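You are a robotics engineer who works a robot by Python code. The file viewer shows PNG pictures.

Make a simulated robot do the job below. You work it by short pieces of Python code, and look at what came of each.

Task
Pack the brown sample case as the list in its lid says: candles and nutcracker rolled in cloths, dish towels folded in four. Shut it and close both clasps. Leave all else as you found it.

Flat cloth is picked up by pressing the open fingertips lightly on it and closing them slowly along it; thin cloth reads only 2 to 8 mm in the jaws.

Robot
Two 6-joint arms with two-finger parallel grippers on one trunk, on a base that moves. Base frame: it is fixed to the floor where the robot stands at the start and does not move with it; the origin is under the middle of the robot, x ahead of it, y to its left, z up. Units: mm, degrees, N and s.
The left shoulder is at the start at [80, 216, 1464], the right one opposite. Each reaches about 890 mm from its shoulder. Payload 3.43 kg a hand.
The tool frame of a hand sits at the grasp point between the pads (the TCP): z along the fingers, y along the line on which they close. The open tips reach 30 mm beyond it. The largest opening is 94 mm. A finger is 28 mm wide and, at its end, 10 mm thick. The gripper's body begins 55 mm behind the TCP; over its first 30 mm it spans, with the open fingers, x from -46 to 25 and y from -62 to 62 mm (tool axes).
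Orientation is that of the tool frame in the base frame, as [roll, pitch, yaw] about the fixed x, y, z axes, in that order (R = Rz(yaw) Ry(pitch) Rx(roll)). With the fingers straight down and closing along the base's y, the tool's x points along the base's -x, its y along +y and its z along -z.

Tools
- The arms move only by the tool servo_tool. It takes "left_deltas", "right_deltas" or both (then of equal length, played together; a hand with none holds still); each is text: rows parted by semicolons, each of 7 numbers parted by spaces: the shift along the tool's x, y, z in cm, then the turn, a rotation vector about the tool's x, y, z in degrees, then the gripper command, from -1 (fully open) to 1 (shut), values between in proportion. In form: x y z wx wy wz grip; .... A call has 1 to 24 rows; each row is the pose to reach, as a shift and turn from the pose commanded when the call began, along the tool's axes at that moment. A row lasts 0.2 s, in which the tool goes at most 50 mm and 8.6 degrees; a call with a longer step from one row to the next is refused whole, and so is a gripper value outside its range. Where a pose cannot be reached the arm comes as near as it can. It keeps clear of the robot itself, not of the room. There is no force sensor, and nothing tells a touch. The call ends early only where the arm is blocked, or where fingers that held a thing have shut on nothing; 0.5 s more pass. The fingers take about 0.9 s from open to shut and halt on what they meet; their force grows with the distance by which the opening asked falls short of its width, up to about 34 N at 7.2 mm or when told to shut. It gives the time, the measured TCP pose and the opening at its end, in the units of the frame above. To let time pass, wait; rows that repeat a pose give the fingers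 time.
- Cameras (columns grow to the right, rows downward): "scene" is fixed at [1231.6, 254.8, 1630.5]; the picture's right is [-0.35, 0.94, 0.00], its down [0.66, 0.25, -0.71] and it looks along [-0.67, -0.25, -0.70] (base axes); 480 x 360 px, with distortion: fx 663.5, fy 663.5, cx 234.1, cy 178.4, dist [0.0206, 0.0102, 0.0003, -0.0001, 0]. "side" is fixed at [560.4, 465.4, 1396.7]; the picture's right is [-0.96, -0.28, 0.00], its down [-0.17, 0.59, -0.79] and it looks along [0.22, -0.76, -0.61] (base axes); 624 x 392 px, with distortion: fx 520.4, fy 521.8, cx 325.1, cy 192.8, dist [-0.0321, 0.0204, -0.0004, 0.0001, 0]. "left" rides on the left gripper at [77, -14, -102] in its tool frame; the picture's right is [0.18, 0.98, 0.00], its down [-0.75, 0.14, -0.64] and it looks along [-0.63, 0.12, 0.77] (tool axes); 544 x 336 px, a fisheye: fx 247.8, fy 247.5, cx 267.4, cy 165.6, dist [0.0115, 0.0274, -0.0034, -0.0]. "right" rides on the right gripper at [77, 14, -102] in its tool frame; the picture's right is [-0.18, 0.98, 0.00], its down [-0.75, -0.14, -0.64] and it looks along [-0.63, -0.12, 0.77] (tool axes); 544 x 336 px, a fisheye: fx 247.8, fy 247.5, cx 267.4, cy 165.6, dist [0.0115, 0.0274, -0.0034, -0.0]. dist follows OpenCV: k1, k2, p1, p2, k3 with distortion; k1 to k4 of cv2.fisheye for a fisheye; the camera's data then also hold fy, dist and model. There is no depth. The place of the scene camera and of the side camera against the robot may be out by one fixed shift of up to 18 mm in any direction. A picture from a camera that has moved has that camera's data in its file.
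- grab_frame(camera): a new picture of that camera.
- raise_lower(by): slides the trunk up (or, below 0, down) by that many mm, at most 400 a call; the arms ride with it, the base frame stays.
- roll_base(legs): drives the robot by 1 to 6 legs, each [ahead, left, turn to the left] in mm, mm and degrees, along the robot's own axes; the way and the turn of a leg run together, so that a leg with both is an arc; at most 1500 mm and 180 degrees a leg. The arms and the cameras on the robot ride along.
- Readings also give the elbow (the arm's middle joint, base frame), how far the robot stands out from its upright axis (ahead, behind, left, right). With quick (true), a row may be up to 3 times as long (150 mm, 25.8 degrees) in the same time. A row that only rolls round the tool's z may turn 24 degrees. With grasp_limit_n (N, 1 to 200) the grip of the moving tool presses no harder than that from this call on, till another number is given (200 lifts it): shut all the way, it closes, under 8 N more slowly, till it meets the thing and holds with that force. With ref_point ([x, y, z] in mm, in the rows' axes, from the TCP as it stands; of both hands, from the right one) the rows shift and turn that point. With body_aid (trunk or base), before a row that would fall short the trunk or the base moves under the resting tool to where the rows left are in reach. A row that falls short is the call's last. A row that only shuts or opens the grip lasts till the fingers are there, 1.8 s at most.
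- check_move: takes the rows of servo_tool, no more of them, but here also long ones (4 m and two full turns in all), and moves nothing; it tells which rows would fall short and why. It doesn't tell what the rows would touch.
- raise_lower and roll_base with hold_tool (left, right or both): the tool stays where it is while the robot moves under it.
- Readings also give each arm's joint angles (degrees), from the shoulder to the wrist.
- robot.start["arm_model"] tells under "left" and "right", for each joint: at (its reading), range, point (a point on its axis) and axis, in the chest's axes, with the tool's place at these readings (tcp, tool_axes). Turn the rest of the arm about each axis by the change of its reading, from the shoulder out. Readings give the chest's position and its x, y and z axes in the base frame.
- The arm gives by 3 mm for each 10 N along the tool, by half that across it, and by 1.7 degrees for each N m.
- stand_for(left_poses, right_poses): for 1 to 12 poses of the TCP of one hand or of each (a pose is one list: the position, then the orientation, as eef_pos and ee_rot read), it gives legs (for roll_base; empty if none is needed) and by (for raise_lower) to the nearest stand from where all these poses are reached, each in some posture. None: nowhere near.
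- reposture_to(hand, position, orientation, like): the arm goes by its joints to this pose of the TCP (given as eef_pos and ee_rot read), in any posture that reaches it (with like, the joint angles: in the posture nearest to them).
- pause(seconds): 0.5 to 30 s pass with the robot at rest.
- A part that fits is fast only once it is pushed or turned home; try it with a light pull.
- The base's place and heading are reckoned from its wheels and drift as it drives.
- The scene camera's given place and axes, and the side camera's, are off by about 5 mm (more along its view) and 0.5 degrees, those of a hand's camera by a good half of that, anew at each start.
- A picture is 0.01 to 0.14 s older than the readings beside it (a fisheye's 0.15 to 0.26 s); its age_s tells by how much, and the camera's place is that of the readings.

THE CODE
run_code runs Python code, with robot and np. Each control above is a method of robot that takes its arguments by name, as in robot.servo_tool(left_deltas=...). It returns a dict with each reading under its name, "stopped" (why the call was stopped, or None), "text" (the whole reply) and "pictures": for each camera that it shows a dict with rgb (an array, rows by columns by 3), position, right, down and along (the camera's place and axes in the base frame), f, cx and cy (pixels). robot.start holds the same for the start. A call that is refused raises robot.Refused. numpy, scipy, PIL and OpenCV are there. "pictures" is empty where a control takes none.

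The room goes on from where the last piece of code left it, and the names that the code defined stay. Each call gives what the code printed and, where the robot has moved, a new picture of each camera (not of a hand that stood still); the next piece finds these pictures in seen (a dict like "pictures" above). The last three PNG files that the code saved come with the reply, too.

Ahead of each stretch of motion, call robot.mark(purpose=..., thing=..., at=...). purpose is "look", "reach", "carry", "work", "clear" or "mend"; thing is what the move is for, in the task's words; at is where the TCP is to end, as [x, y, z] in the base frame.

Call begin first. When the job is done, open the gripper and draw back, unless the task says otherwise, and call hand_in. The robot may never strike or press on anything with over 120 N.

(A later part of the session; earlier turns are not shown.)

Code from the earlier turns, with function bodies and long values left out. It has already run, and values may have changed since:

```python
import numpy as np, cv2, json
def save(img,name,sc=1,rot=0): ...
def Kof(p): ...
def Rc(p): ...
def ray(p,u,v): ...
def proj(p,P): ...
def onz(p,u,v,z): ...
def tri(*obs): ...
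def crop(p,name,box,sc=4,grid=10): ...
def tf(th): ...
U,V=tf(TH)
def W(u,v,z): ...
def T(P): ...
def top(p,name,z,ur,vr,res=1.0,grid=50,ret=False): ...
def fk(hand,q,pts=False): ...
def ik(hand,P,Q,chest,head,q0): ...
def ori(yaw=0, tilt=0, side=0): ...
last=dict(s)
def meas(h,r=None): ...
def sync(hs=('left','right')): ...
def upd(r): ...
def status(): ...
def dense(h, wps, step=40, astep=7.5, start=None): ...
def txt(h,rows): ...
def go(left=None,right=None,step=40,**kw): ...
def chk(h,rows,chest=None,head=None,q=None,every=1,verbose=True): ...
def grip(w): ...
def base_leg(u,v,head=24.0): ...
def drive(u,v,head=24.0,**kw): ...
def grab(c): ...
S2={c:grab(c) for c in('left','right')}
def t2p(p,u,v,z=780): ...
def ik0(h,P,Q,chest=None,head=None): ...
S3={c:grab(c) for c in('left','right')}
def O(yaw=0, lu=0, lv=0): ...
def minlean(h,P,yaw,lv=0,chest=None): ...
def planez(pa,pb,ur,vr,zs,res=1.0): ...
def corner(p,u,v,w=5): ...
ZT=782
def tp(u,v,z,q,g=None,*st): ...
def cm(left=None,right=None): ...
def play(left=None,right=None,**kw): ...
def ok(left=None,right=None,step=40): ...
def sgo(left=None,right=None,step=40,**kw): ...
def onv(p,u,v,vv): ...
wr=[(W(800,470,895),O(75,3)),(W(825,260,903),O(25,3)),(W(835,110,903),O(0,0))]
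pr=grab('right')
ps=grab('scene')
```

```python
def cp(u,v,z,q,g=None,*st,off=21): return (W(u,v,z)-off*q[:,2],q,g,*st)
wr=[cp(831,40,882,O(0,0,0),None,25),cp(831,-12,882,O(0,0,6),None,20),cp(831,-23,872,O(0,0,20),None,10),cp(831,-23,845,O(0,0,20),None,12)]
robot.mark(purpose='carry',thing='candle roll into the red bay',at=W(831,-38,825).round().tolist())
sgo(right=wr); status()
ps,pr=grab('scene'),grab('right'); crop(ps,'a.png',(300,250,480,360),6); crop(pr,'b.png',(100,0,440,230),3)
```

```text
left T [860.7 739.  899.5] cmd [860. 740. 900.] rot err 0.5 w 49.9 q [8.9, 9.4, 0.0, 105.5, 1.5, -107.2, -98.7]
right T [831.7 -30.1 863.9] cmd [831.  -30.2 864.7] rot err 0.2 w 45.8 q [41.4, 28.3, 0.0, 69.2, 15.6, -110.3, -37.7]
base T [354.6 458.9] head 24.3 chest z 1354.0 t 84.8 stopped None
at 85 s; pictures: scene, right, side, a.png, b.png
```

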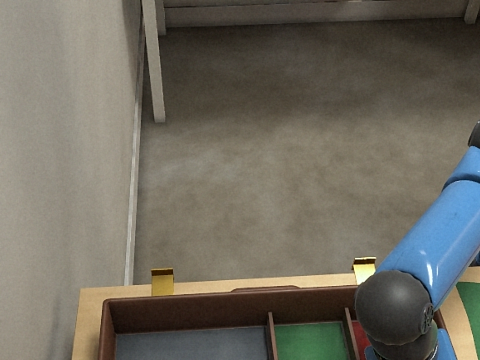

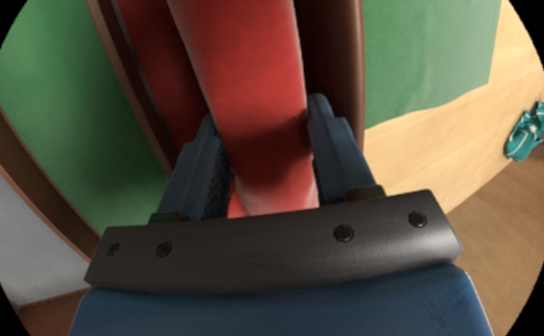

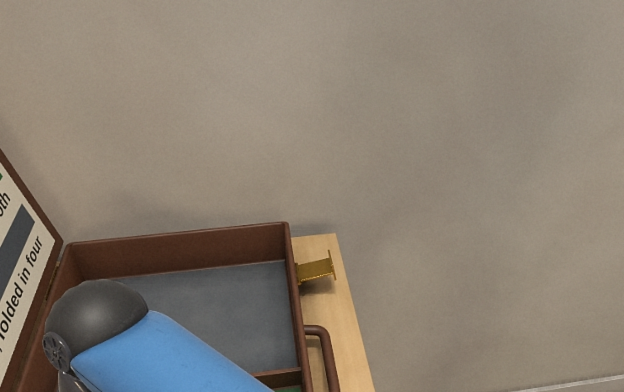

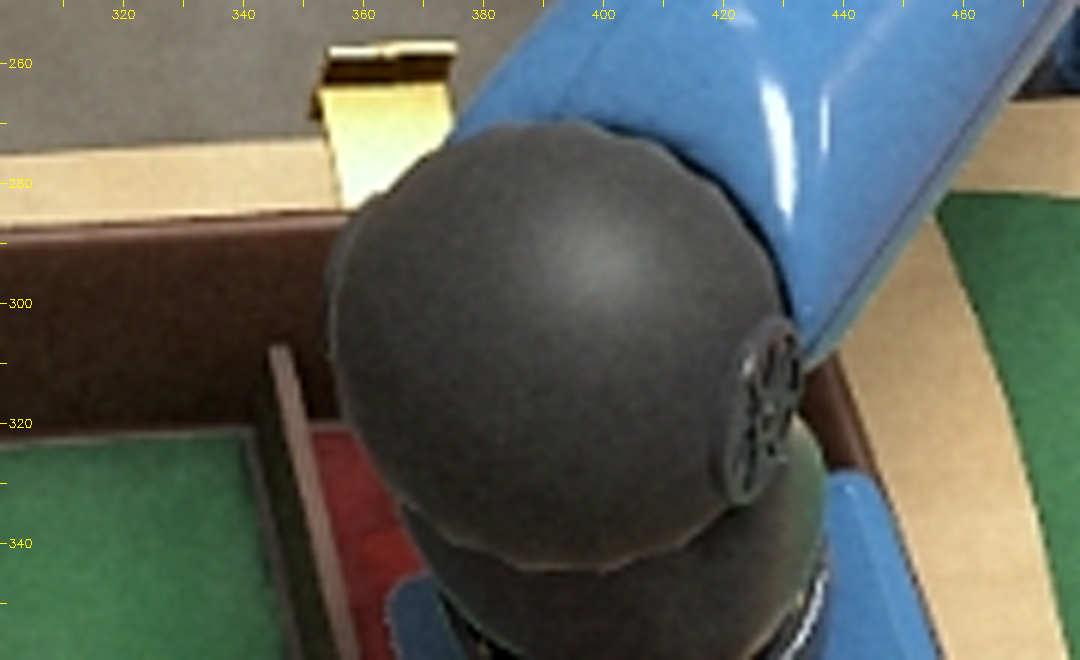

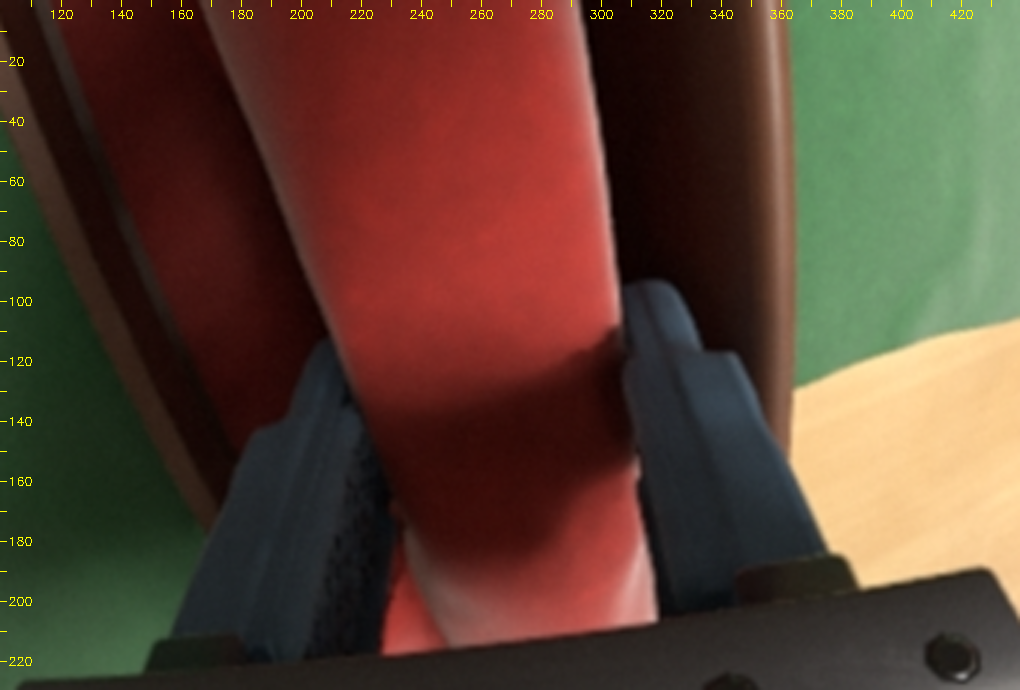

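```python
wr=[cp(831,-32,828,O(0,0,20),None,-3),cp(831,-39,816,O(0,0,14),None,-2),cp(831,-41,805,O(0,0,0),None,-3)]
sgo(right=wr); status()
pa=grab('right')
robot.mark(purpose='clear',thing='candle roll',at=W(831,-30,930).round().tolist())
sgo(right=[(None,None,grip(58)),(W(831,-40,860),None,None,15),(W(831,-30,925),O(0,3),None,30)]); status()
pr=grab('right'); crop(pa,'a.png',(100,0,440,230),3); top(pr,'b.png',810,(680,1020),(-220,100),0.4,25)
```

```text
left T [860.5 739.6 899.4] cmd [860. 740. 900.] rot err 0.4 w 49.9 q [8.9, 9.4, 0.0, 105.5, 1.5, -107.2, -98.7]
right T [831.7 -41.  826.7] cmd [831. -41. 826.] rot err 0.3 w 45.8 q [36.2, 21.6, 0.0, 75.2, -0.2, -96.9, -36.4]
base T [354.7 459. ] head 24.3 chest z 1354.0 t 87.0 stopped None
left T [860.5 739.5 899.5] cmd [860. 740. 900.] rot err 0.5 w 49.9 q [8.9, 9.4, 0.0, 105.5, 1.5, -107.2, -98.7]
right T [831.8 -30.2 924.9] cmd [831. -30. 925.] rot err 0.3 w 57.8 q [35.9, 21.7, 0.0, 92.9, 1.7, -112.3, -35.4]
base T [354.6 458.9] head 24.3 chest z 1354.0 t 89.2 stopped None
at 89 s; pictures: scene, right, side, a.png, b.png
```

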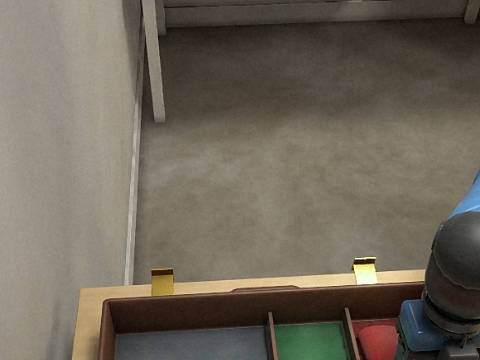

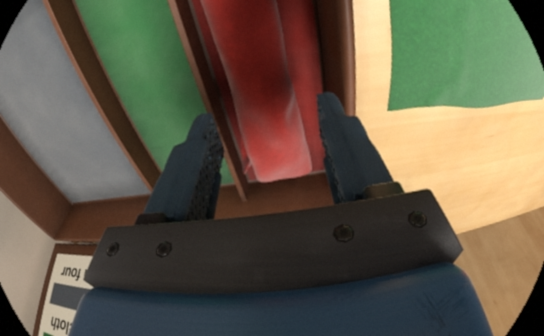

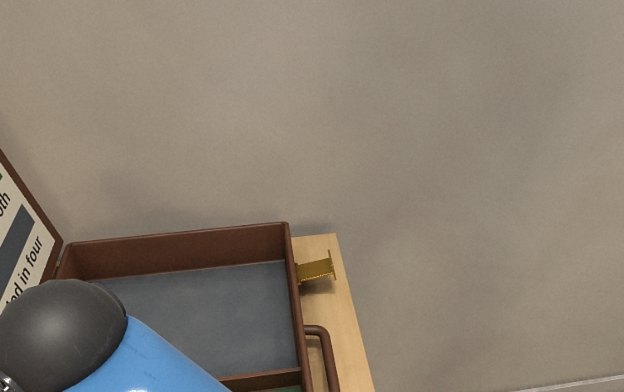

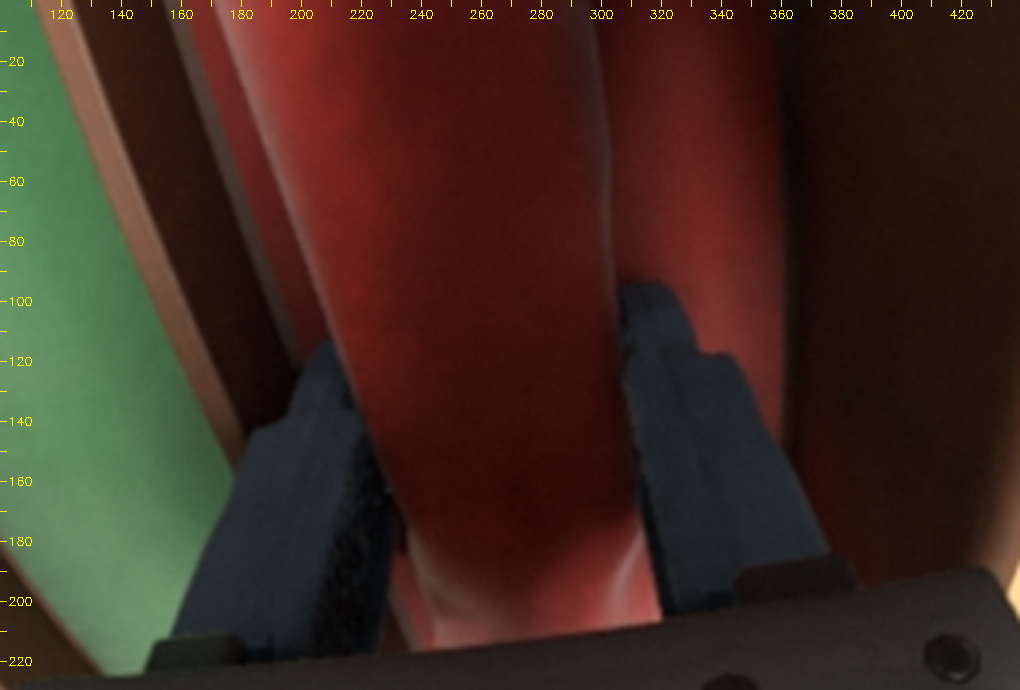

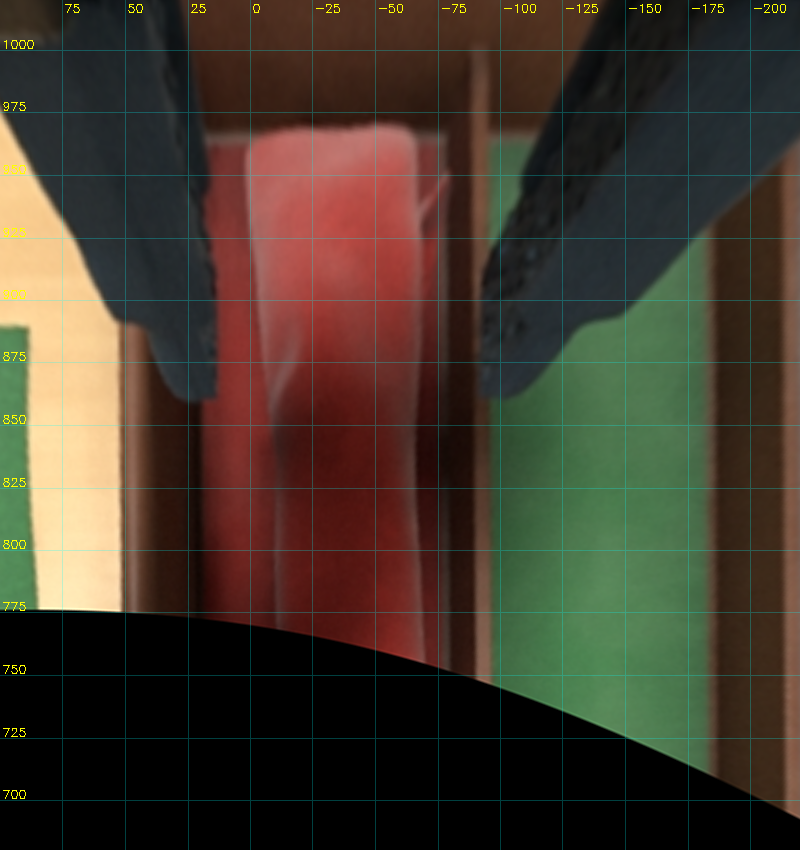

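```python
for bu,bv,cz in [(355,459,1354),(355,459,1290),(385,225,1354),(385,225,1330),(370,225,1320),(400,225,1354)]:
    ch=W(bu+4,bv+3,cz)
    print(bu,bv,cz,[ (lu,)+ik0('right',W(1064,78,822),O(-90,lu,-20),ch,24) for lu in(0,6)][0:2], 'near edge',minlean('right',W(630,150,811),90,0,ch),'top of arc',minlean('right',W(770,150,930),90,0,ch))
# nutcracker and lid from earlier views
crop(S3['right'],'a.png',(20,0,160,110),8)
crop(S2['left'],'b.png',(40,30,190,230),5)
```

```text
355 459 1354 [(0, array([  9.1,  55.6,   0. ,  12.5, -21.5, -63.5,  89.3]), 29.6), (6, array([  9.3,  54.9,   0. ,  12.5, -21.7, -58.6,  91.5]), 15.2)] near edge 0 top of arc 12
355 459 1290 [(0, array([  9. ,  60.6,   0. ,  12.5, -20.9, -70.5,  87.6]), 5.4), (6, array([  9.2,  50.1,   0. ,  33.5, -19.5, -75.2,  85.5]), 0.0)] near edge 0 top of arc 24
385 225 1354 [(0, array([-12.8,  54.9,   0. ,  12.5, -20.3, -71.8, 109.7]), 12.4), (6, array([-13.3,  50.2,   0. ,  21.1, -22. , -71.6, 111.4]), 0.0)] near edge 0 top of arc 12
385 225 1330 [(0, array([-12.8,  56.8,   0. ,  12.5, -20.2, -74.6, 109.1]), 2.8), (6, array([-13.3,  45.3,   0. ,  35.4, -21.1, -80.3, 107.9]), 0.0)] near edge 0 top of arc 18
370 225 1320 [(0, array([-12.5,  58. ,   0. ,  12.5, -20.1, -74.9, 108.4]), 10.0), (6, array([-12.9,  50.7,   0. ,  26.7, -21.4, -77.1, 108.8]), 0.0)] near edge 0 top of arc 18
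400 225 1354 [(0, array([-13.2,  54.5,   0. ,  12.5, -20.4, -72.6, 110.3]), 1.6), (6, array([-13.6,  42.5,   0. ,  36.2, -21.3, -78.6, 108.9]), 0.0)] near edge 0 top of arc 12
at 89 s; pictures: a.png, b.png
```

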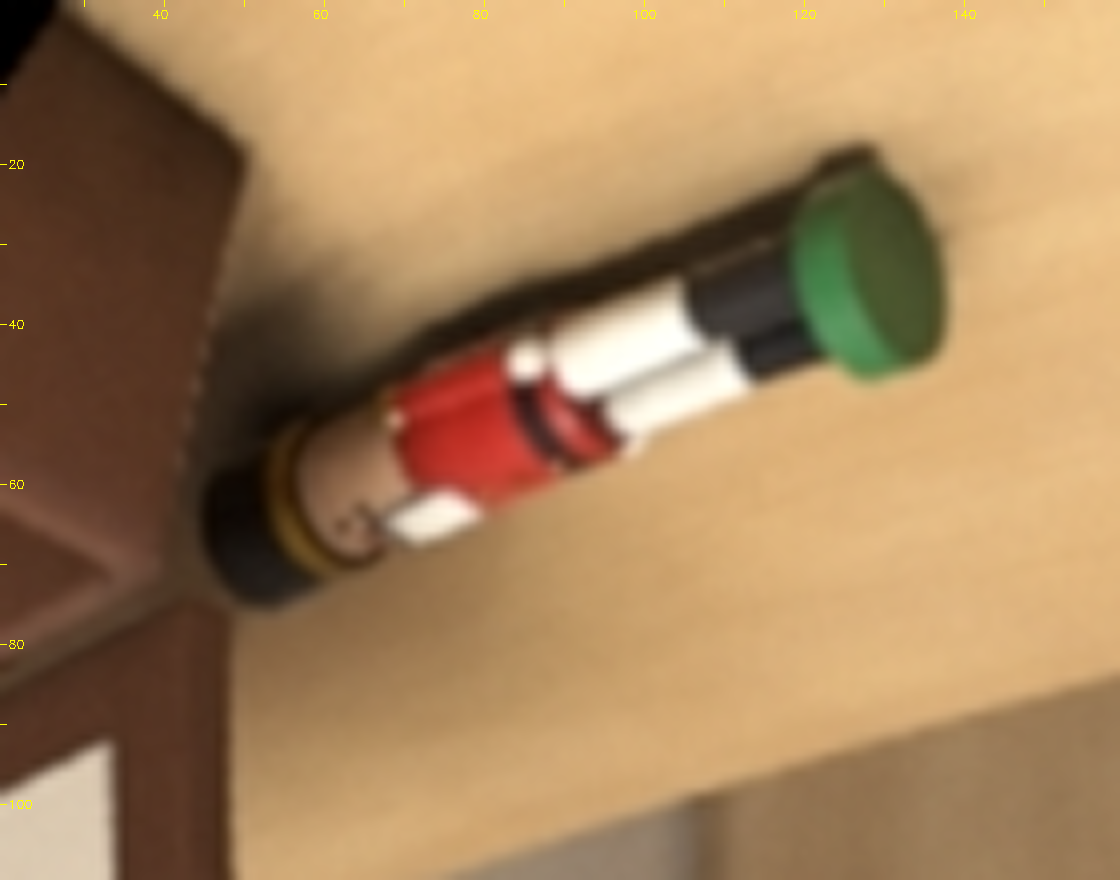

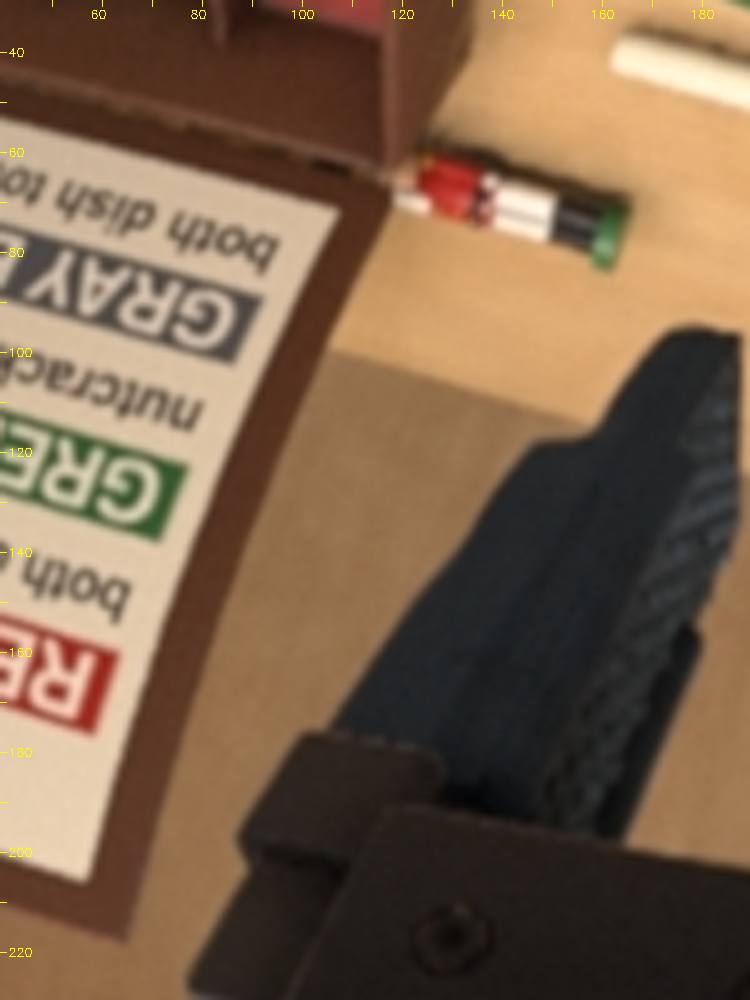

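```python
robot.mark(purpose='reach',thing='nutcracker',at=W(1040,150,885).round().tolist())
wr=[(W(890,110,925),O(-35,8,-5),grip(60)),(W(1040,160,885),O(-90,10,-20),grip(60))]
sgo(right=wr)
pa=grab('right')
drive(390,228,24,hold_tool='right'); status()
pr=grab('right')
top(pr,'a.png',804,(950,1150),(-100,200),0.3,25); top(pa,'b.png',804,(950,1150),(-100,200),0.3,25)
```

```text
left T [894.5 505.9 899.6] cmd [894.5 505.9 899.6] rot err 0.0 w 49.9 q [8.9, 9.4, 0.0, 105.5, 1.5, -107.2, -98.7]
right T [1037.2  160.2  883.5] cmd [1037.2  160.2  883.5] rot err 0.0 w 60.8 q [-22.1, 39.3, 0.0, 53.2, -22.0, -91.0, 112.7]
base T [387.1 230.2] head 23.6 chest z 1354.0 t 97.7 stopped None
at 98 s; pictures: scene, right, left, side, a.png, b.png
```

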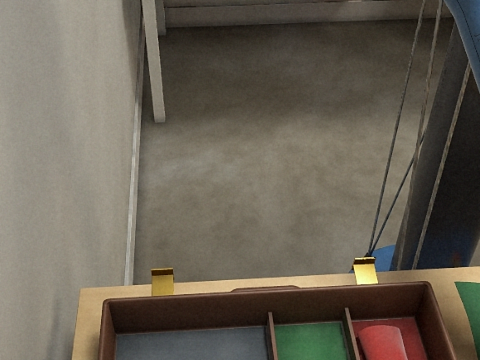

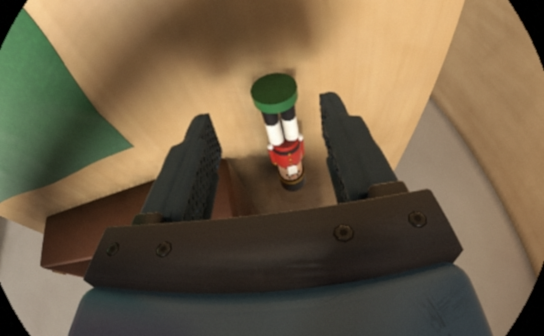

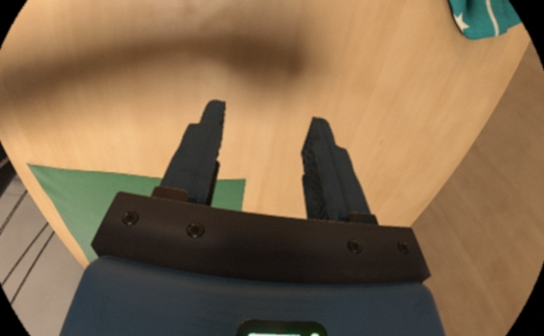

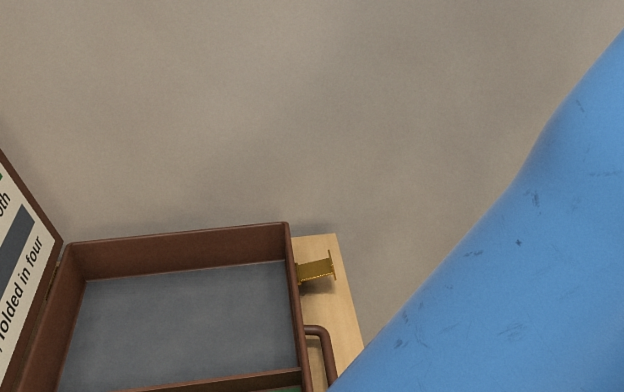

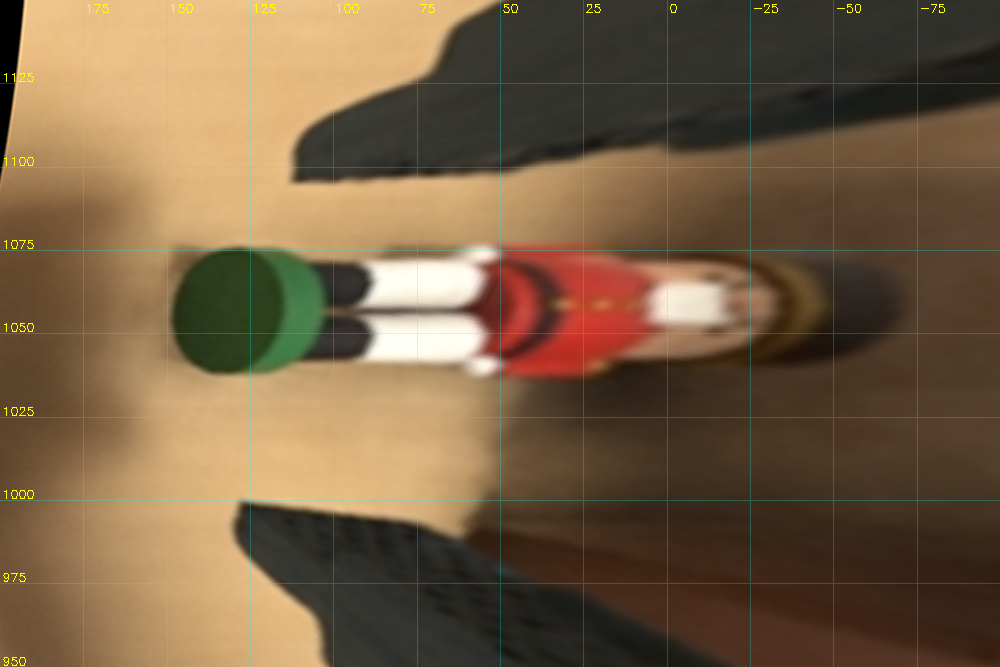

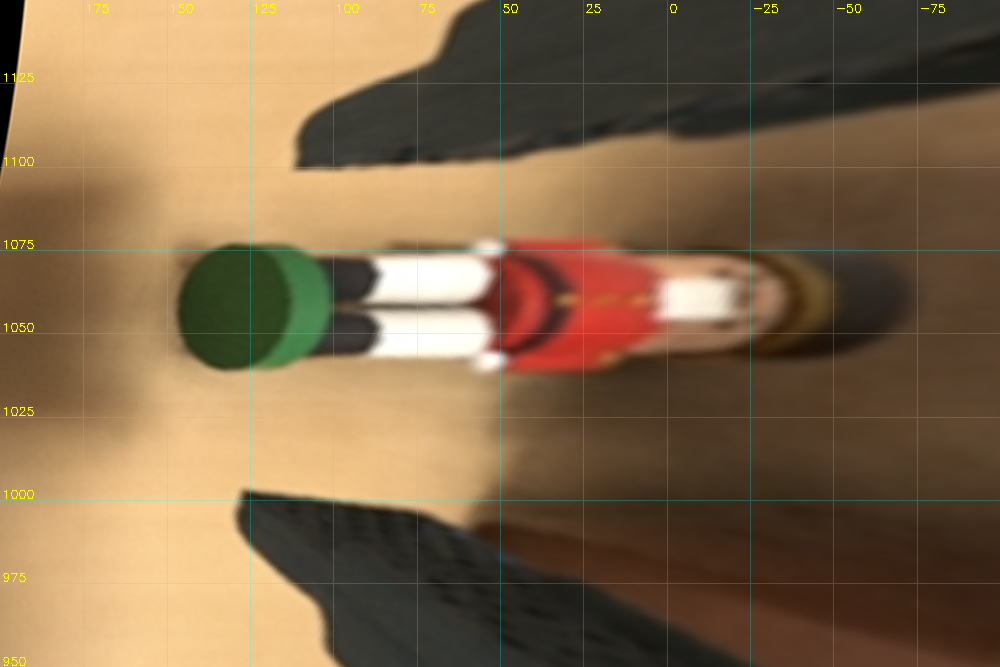

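```python
pl=seen['left']
print('green far-left',T(onz(*corner(pl,245,179),783)).round(1),'near-left',T(onz(pl,27,164,783)).round(1),'far-right',T(onz(*corner(pr,134,147),783)).round(1))
q=O(-90.5,6,-18)
robot.mark(purpose='reach',thing='nutcracker',at=tp(1058,71,793,q)[0].round().tolist())
sgo(right=[tp(1054,92,835,q,grip(50),30),tp(1058,74,808,q,grip(50),15)])
pa=grab('right'); top(pa,'a.png',801,(980,1130),(-20,160),0.2,25); status()
```

```text
green far-left [905.1 377.2 783. ] near-left [604.9 383.9 783. ] far-right [903.8 100.5 783. ]
left T [894.6 506.3 899.5] cmd [894.5 505.9 899.6] rot err 0.0 w 49.9 q [8.9, 9.4, 0.0, 105.5, 1.5, -107.2, -98.7]
right T [1055.    83.6  835.8] cmd [1055.1   83.1  835.9] rot err 0.1 w 49.0 q [-13.3, 42.5, 0.0, 39.3, -19.2, -80.7, 107.2]
base T [387.  230.2] head 23.6 chest z 1354.0 t 99.5 stopped None
at 100 s; pictures: scene, right, side, a.png
```

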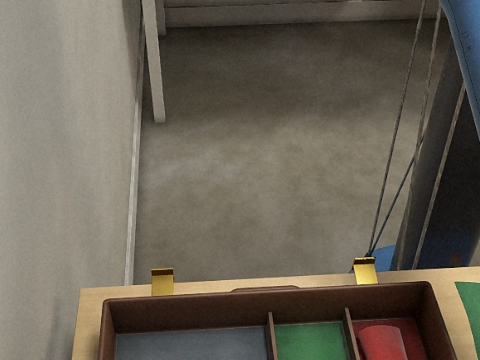

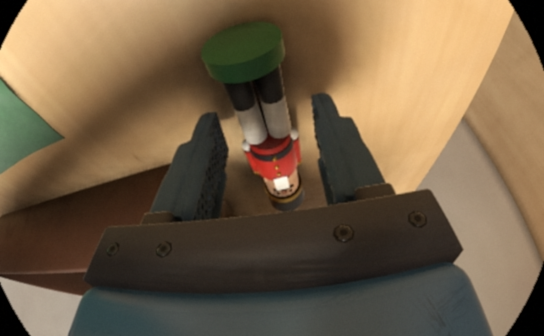

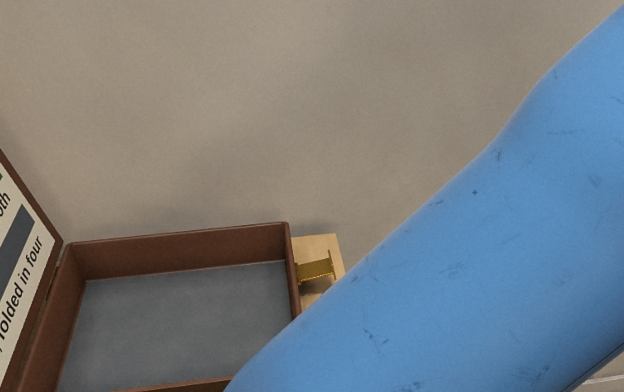

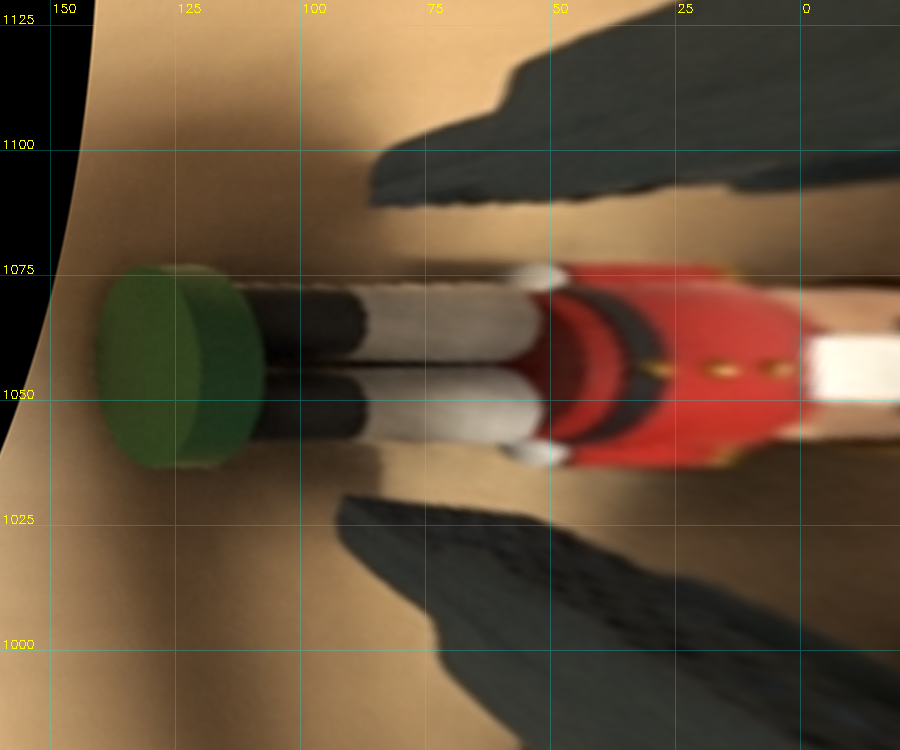

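```python
sgo(right=[tp(1058,76,793.5,q,grip(50),8)])
go(right=[(None,None,1)],grasp_limit_n=22); status()
assert 24<last['right_width']<40
robot.mark(purpose='carry',thing='nutcracker onto the green cloth',at=tp(788,273,796,q)[0].round().tolist())
sgo(right=[tp(1058,82,818,q,None,12),tp(1055,200,830,q,None,30)]); 
pa=grab('right'); status(); crop(pa,'a.png',(130,0,400,230),3)
```

```text
left T [894.4 506.3 899.6] cmd [894.5 505.9 899.6] rot err 0.0 w 49.9 q [8.9, 9.4, 0.0, 105.5, 1.5, -107.2, -98.7]
right T [1055.5   85.8  821.8] cmd [1055.1   85.1  821.4] rot err 0.1 w 39.4 q [-13.5, 44.7, 0.0, 32.5, -19.5, -76.4, 108.9]
base T [387.  230.2] head 23.6 chest z 1354.0 t 101.8 stopped None
7 rows; right hand would fall short: row 7 (row 7: the arm is stretched; short by 11.0 mm and 0.0 degrees; the last pose is in reach with the trunk moved by -50.0 mm; with body_aid the robot looks for a place from which the rows are in reach)
Traceback (most recent call last):
  File "code46", line 6, in <module>
    sgo(right=[tp(1058,82,818,q,None,12),tp(1055,200,830,q,None,30)]);
    ~~~^^^^^^^^^^^^^^^^^^^^^^^^^^^^^^^^^^^^^^^^^^^^^^^^^^^^^^^^^^^^^^
  File "code30", line 25, in sgo
    if not ok(left,right,step): raise RuntimeError('not in reach; nothing moved')
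                                ^^^^^^^^^^^^^^^^^^^^^^^^^^^^^^^^^^^^^^^^^^^^^^^^^
RuntimeError: not in reach; nothing moved
at 102 s; pictures: scene, right, side
```

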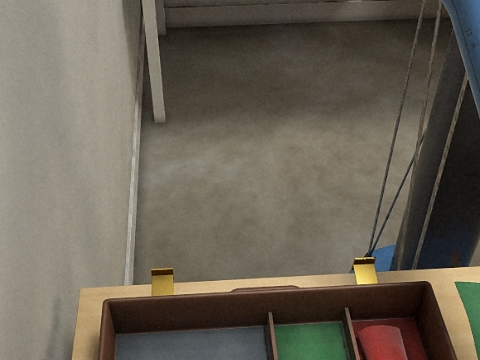

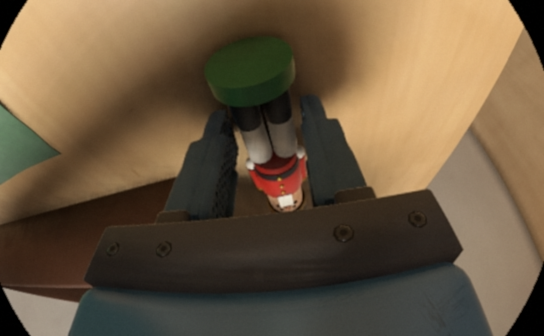

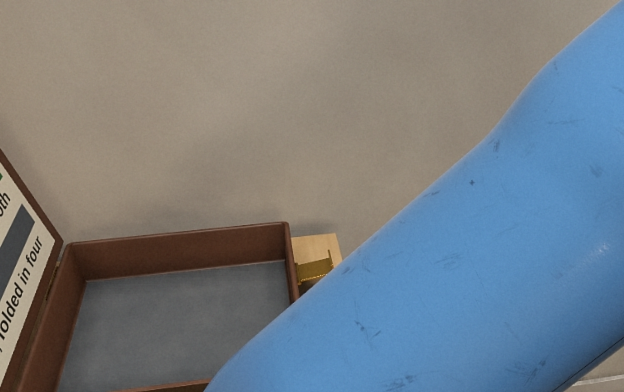

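```python
robot.mark(purpose='mend',thing='nutcracker, grip its legs',at=tp(1058,87,793.5,q)[0].round().tolist())
sgo(right=[(None,None,grip(47)),tp(1058,87,793.5,q,grip(47),8)])
go(right=[(None,None,1)],grasp_limit_n=22); status()
```

```text
left T [894.7 506.3 899.5] cmd [894.5 505.9 899.6] rot err 0.0 w 49.9 q [8.9, 9.4, 0.0, 105.5, 1.5, -107.2, -98.7]
right T [1055.9   96.8  821. ] cmd [1055.1   96.1  821.4] rot err 0.2 w 39.4 q [-14.6, 46.0, 0.0, 29.8, -19.6, -75.4, 110.4]
base T [387.1 230.3] head 23.6 chest z 1354.0 t 104.5 stopped None
at 105 s; pictures: scene, right, side
```

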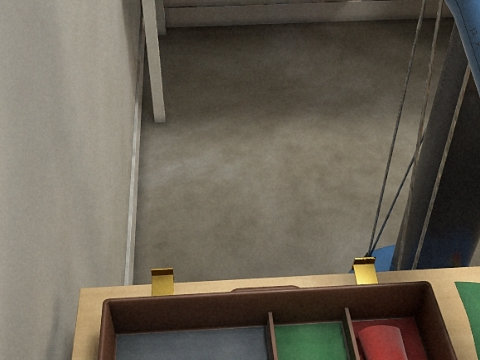

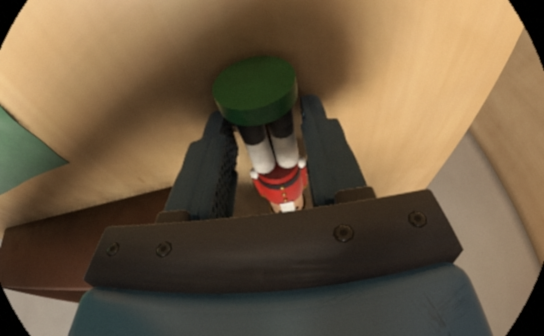

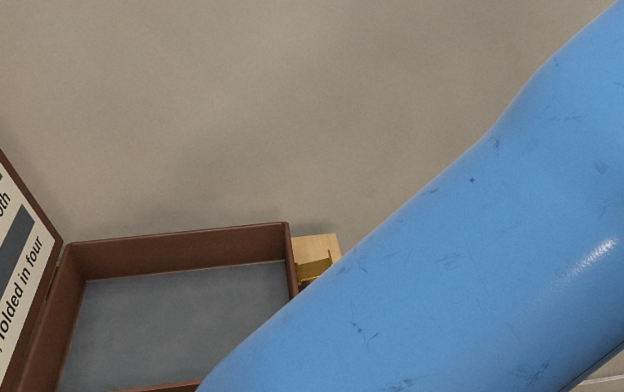

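```python
robot.mark(purpose='carry',thing='nutcracker onto the green cloth',at=tp(788,284,796,q)[0].round().tolist())
q2=O(-90,6,-18)
sgo(right=[tp(1052,92,815,q,None,12),tp(1032,200,828,q,None,30),tp(960,255,835,q2,None,35),tp(800,284,830,q2,None,35),tp(788,284,815,q2,None,15)]); status()
pa=grab('right'); top(pa,'a.png',822,(700,950),(60,400),0.35,25)
```

```text
left T [894.5 506.2 899.6] cmd [894.5 505.9 899.6] rot err 0.0 w 49.9 q [8.9, 9.4, 0.0, 105.5, 1.5, -107.2, -98.7]
right T [785.7 293.7 842.1] cmd [785.1 293.1 842.9] rot err 0.2 w 39.4 q [-49.3, 15.3, 0.0, 85.3, -17.2, -109.5, 135.2]
base T [387.1 230.3] head 23.6 chest z 1354.0 t 108.2 stopped None
at 108 s; pictures: scene, right, side, a.png
```

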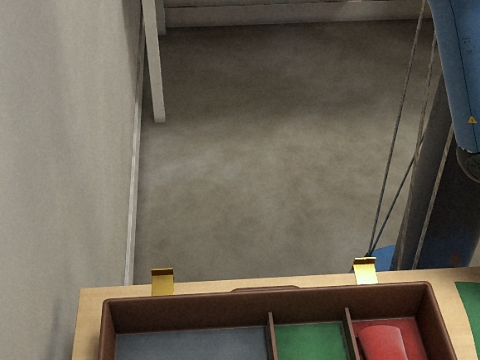

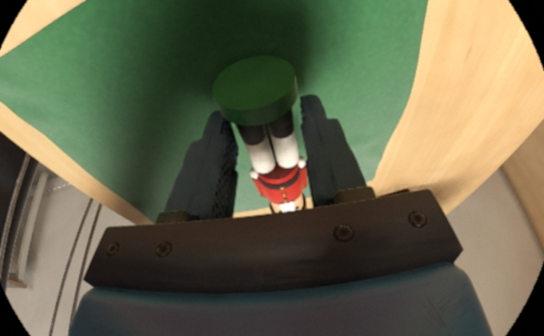

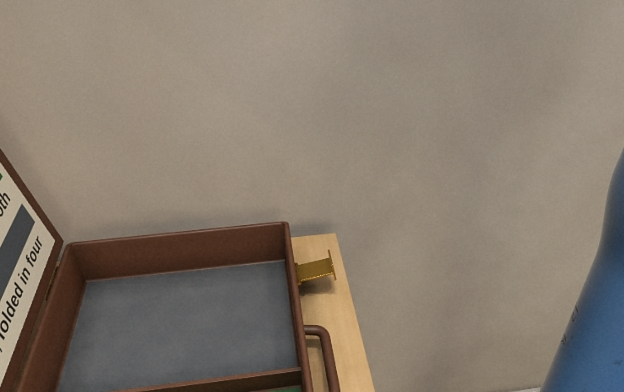

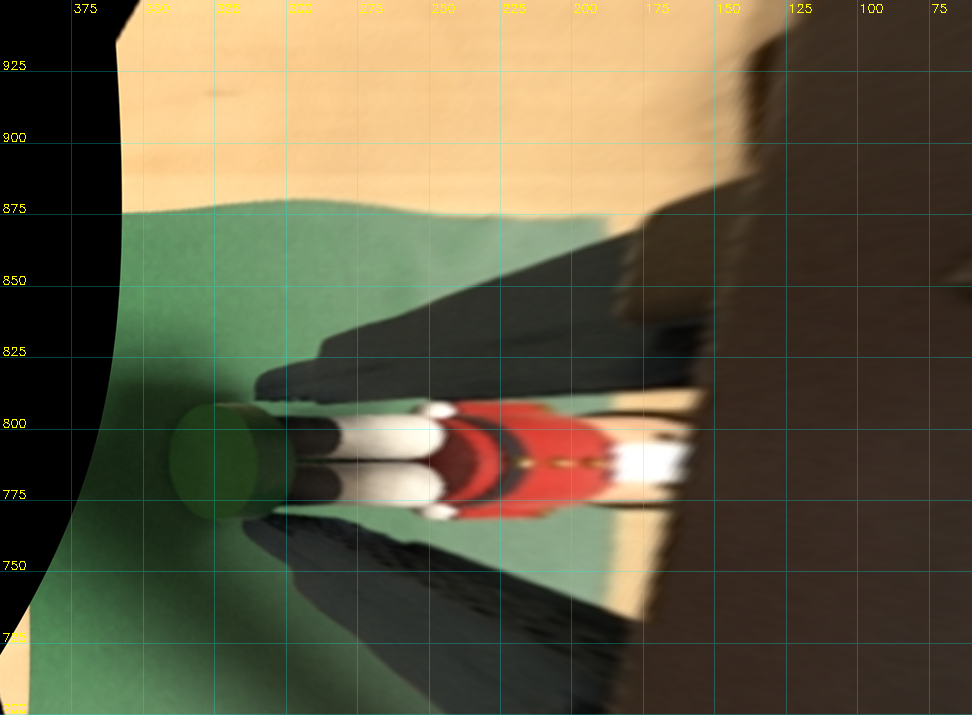

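```python
robot.mark(purpose='carry',thing='nutcracker onto the green cloth',at=tp(739,286,795,q2)[0].round().tolist())
sgo(right=[tp(742,286,808,q2,None,25),tp(739,286,794.5,q2,None,6)]); status()
robot.mark(purpose='clear',thing='nutcracker',at=W(735,290,875).round().tolist())
sgo(right=[(None,None,grip(52)),tp(734,290,835,O(-90,9,-14),grip(52),15)])
pa=grab('right'); top(pa,'a.png',802,(600,950),(60,400),0.4,25); status()
print(ok([tp(640,322,800,O(-90,3)),tp(640,322,780,O(-90,0))],[tp(640,155,800,O(-90,3)),tp(640,155,780,O(-90,0))]))
```

```text
left T [894.4 506.3 899.7] cmd [894.5 505.9 899.6] rot err 0.0 w 49.9 q [8.9, 9.4, 0.0, 105.5, 1.5, -107.2, -98.7]
right T [737.  295.9 821.7] cmd [736.1 295.1 822.4] rot err 0.2 w 39.4 q [-54.5, 10.5, 0.0, 88.2, -16.3, -109.2, 140.9]
base T [387.1 230.2] head 23.6 chest z 1354.0 t 109.6 stopped None
left T [894.4 506.3 899.5] cmd [894.5 505.9 899.6] rot err 0.0 w 49.9 q [8.9, 9.4, 0.0, 105.5, 1.5, -107.2, -98.7]
right T [730.5 297.7 862.9] cmd [729.5 297.1 863.3] rot err 0.3 w 52.5 q [-55.4, 8.2, 0.0, 99.1, -16.7, -112.9, 140.1]
base T [387.  230.2] head 23.6 chest z 1354.0 t 111.3 stopped None
True
at 111 s; pictures: scene, right, side, a.png
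```

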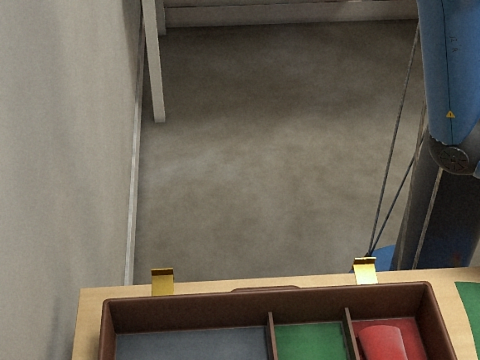

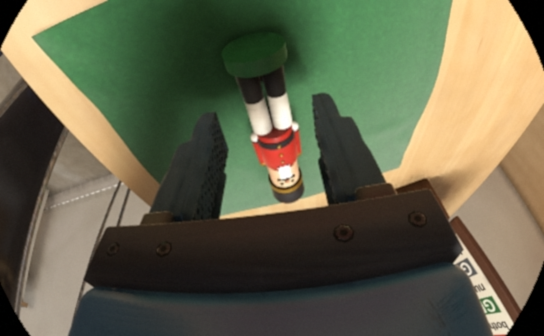

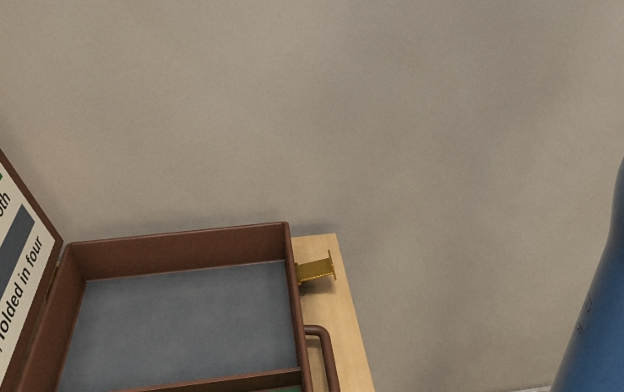

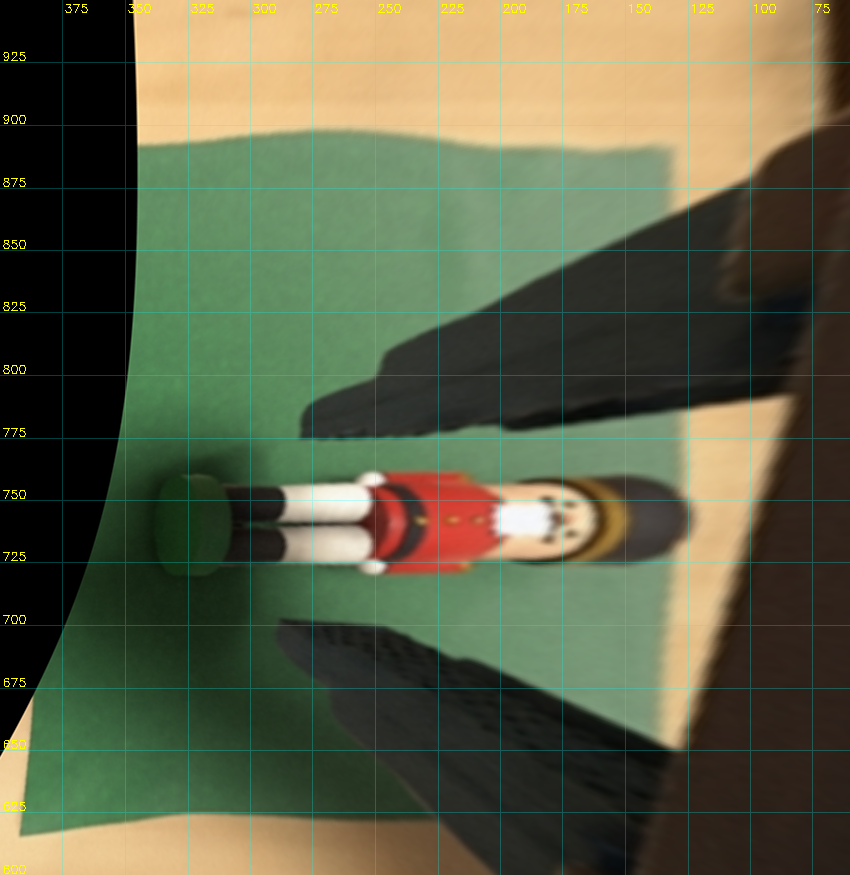

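```python
robot.mark(purpose='reach',thing='near edge of the green cloth',at=W(636,155,830).round().tolist())
wr=[tp(680,215,838,O(-90,12,-5),grip(36),-3),tp(640,155,815,O(-90,6),grip(32),-3),tp(636,155,800,O(-90,0),grip(32),-2)]
wl=[tp(760,430,850,O(-90,14),grip(36),-4),tp(650,335,820,O(-90,8),grip(32),-4),tp(636,325,800,O(-90,1),grip(32),-2)]
sgo(wl,wr); status()
pl,pr=grab('left'),grab('right')
top(pl,'a.png',ZT+1,(560,800),(200,450),0.35,25); top(pr,'b.png',ZT+1,(560,800),(20,270),0.35,25)
```

```text
left T [635.6 325.3 829.6] cmd [635.5 325.  829.5] rot err 0.2 w 32.4 q [-37.1, -24.3, 0.0, 125.6, -0.5, -100.7, -52.5]
right T [636.8 155.9 829.2] cmd [636.  155.  829.5] rot err 0.2 w 32.5 q [-39.8, -21.9, 0.0, 124.0, -0.1, -101.9, 129.3]
base T [387.  230.3] head 23.6 chest z 1354.0 t 113.8 stopped None
at 114 s; pictures: scene, right, left, side, a.png, b.png
```

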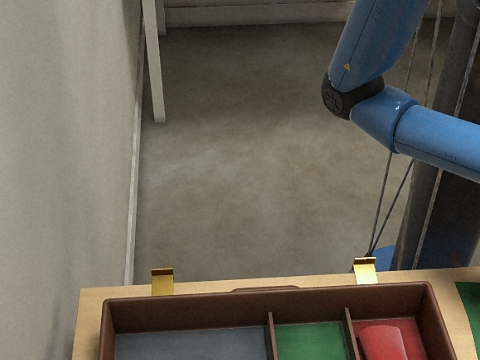

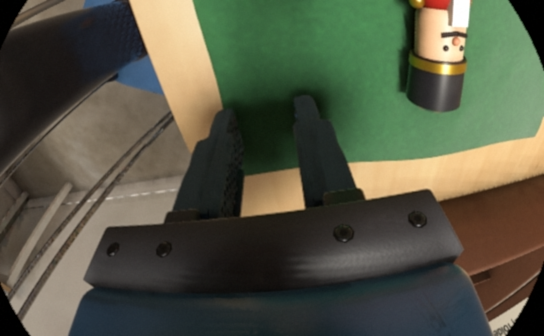

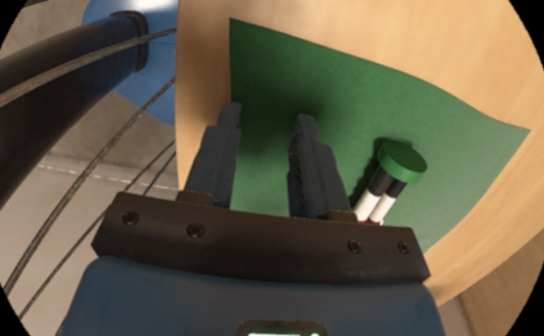

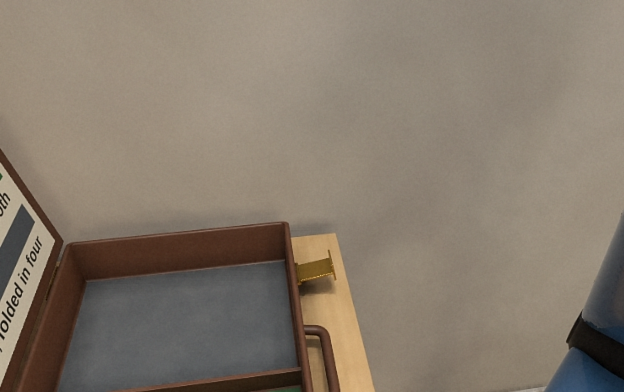

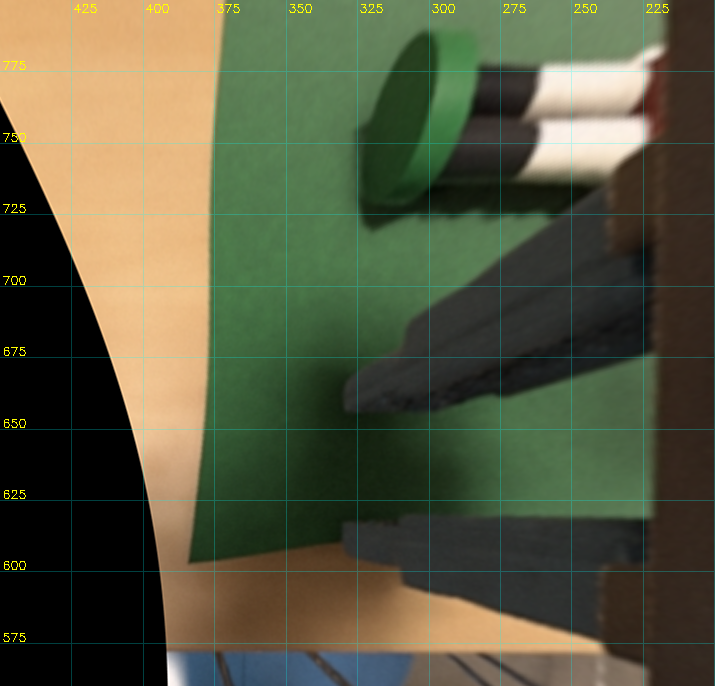

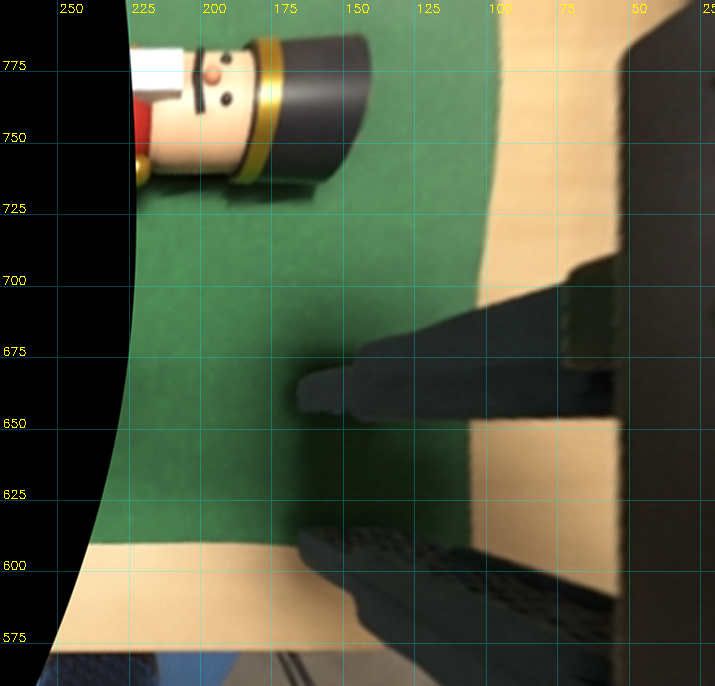

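```python
def pinch2(pL,pR,qL,qR,du=(5,0),z=808.5):
    a=[];b=[]
    for lst,p,q in((a,pL,qL),(b,pR,qR)):
        if p is None: continue
        lst+=[(W(p[0],p[1],817),q,None,15),(W(p[0],p[1],z),q,None,5),(None,None,None,-1),(W(p[0]+du[0],p[1]+du[1],z),q,1,-7),(None,None,1,-1)]
    sgo(a or None,b or None,grasp_limit_n=200)
robot.mark(purpose='work',thing='green cloth, pinch its near edge',at=W(635,155,809).round().tolist())
pinch2((632,325),(629,155),O(-90),O(-90)); status()
def arc(cu,cz,r,s,angs,sg):
    o=[]
    for a in angs:
        th=np.radians(270-a); L=s-r*np.radians(a)
        x=r*np.cos(th)+L*np.sin(th); z=r*np.sin(th)-L*np.cos(th)
        o.append((cu+sg*x,cz+z))
    return o
for u,z in arc(741,803,21.5,99,[25,55,90,125,160,195],1): print(round(u),round(z),minlean('left',W(u,325,z+29),-90),minlean('right',W(u,155,z+29),-90))
```

```text
left T [636.  324.9 811.3] cmd [637.  325.  808.5] rot err 0.2 w 4.5 q [-36.2, -23.9, 0.0, 122.0, 0.2, -98.2, -53.4]
right T [633.6 156.3 811.1] cmd [634.  155.  808.5] rot err 0.2 w 1.8 q [-40.3, -22.4, 0.0, 121.0, 0.0, -98.5, 129.9]
base T [387.  230.2] head 23.6 chest z 1354.1 t 123.2 stopped None
651 821 0 0
678 855 3 3
720 868 6 6
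753 858 3 3
770 837 0 0
772 817 0 0
at 123 s; pictures: scene, right, left, side
```

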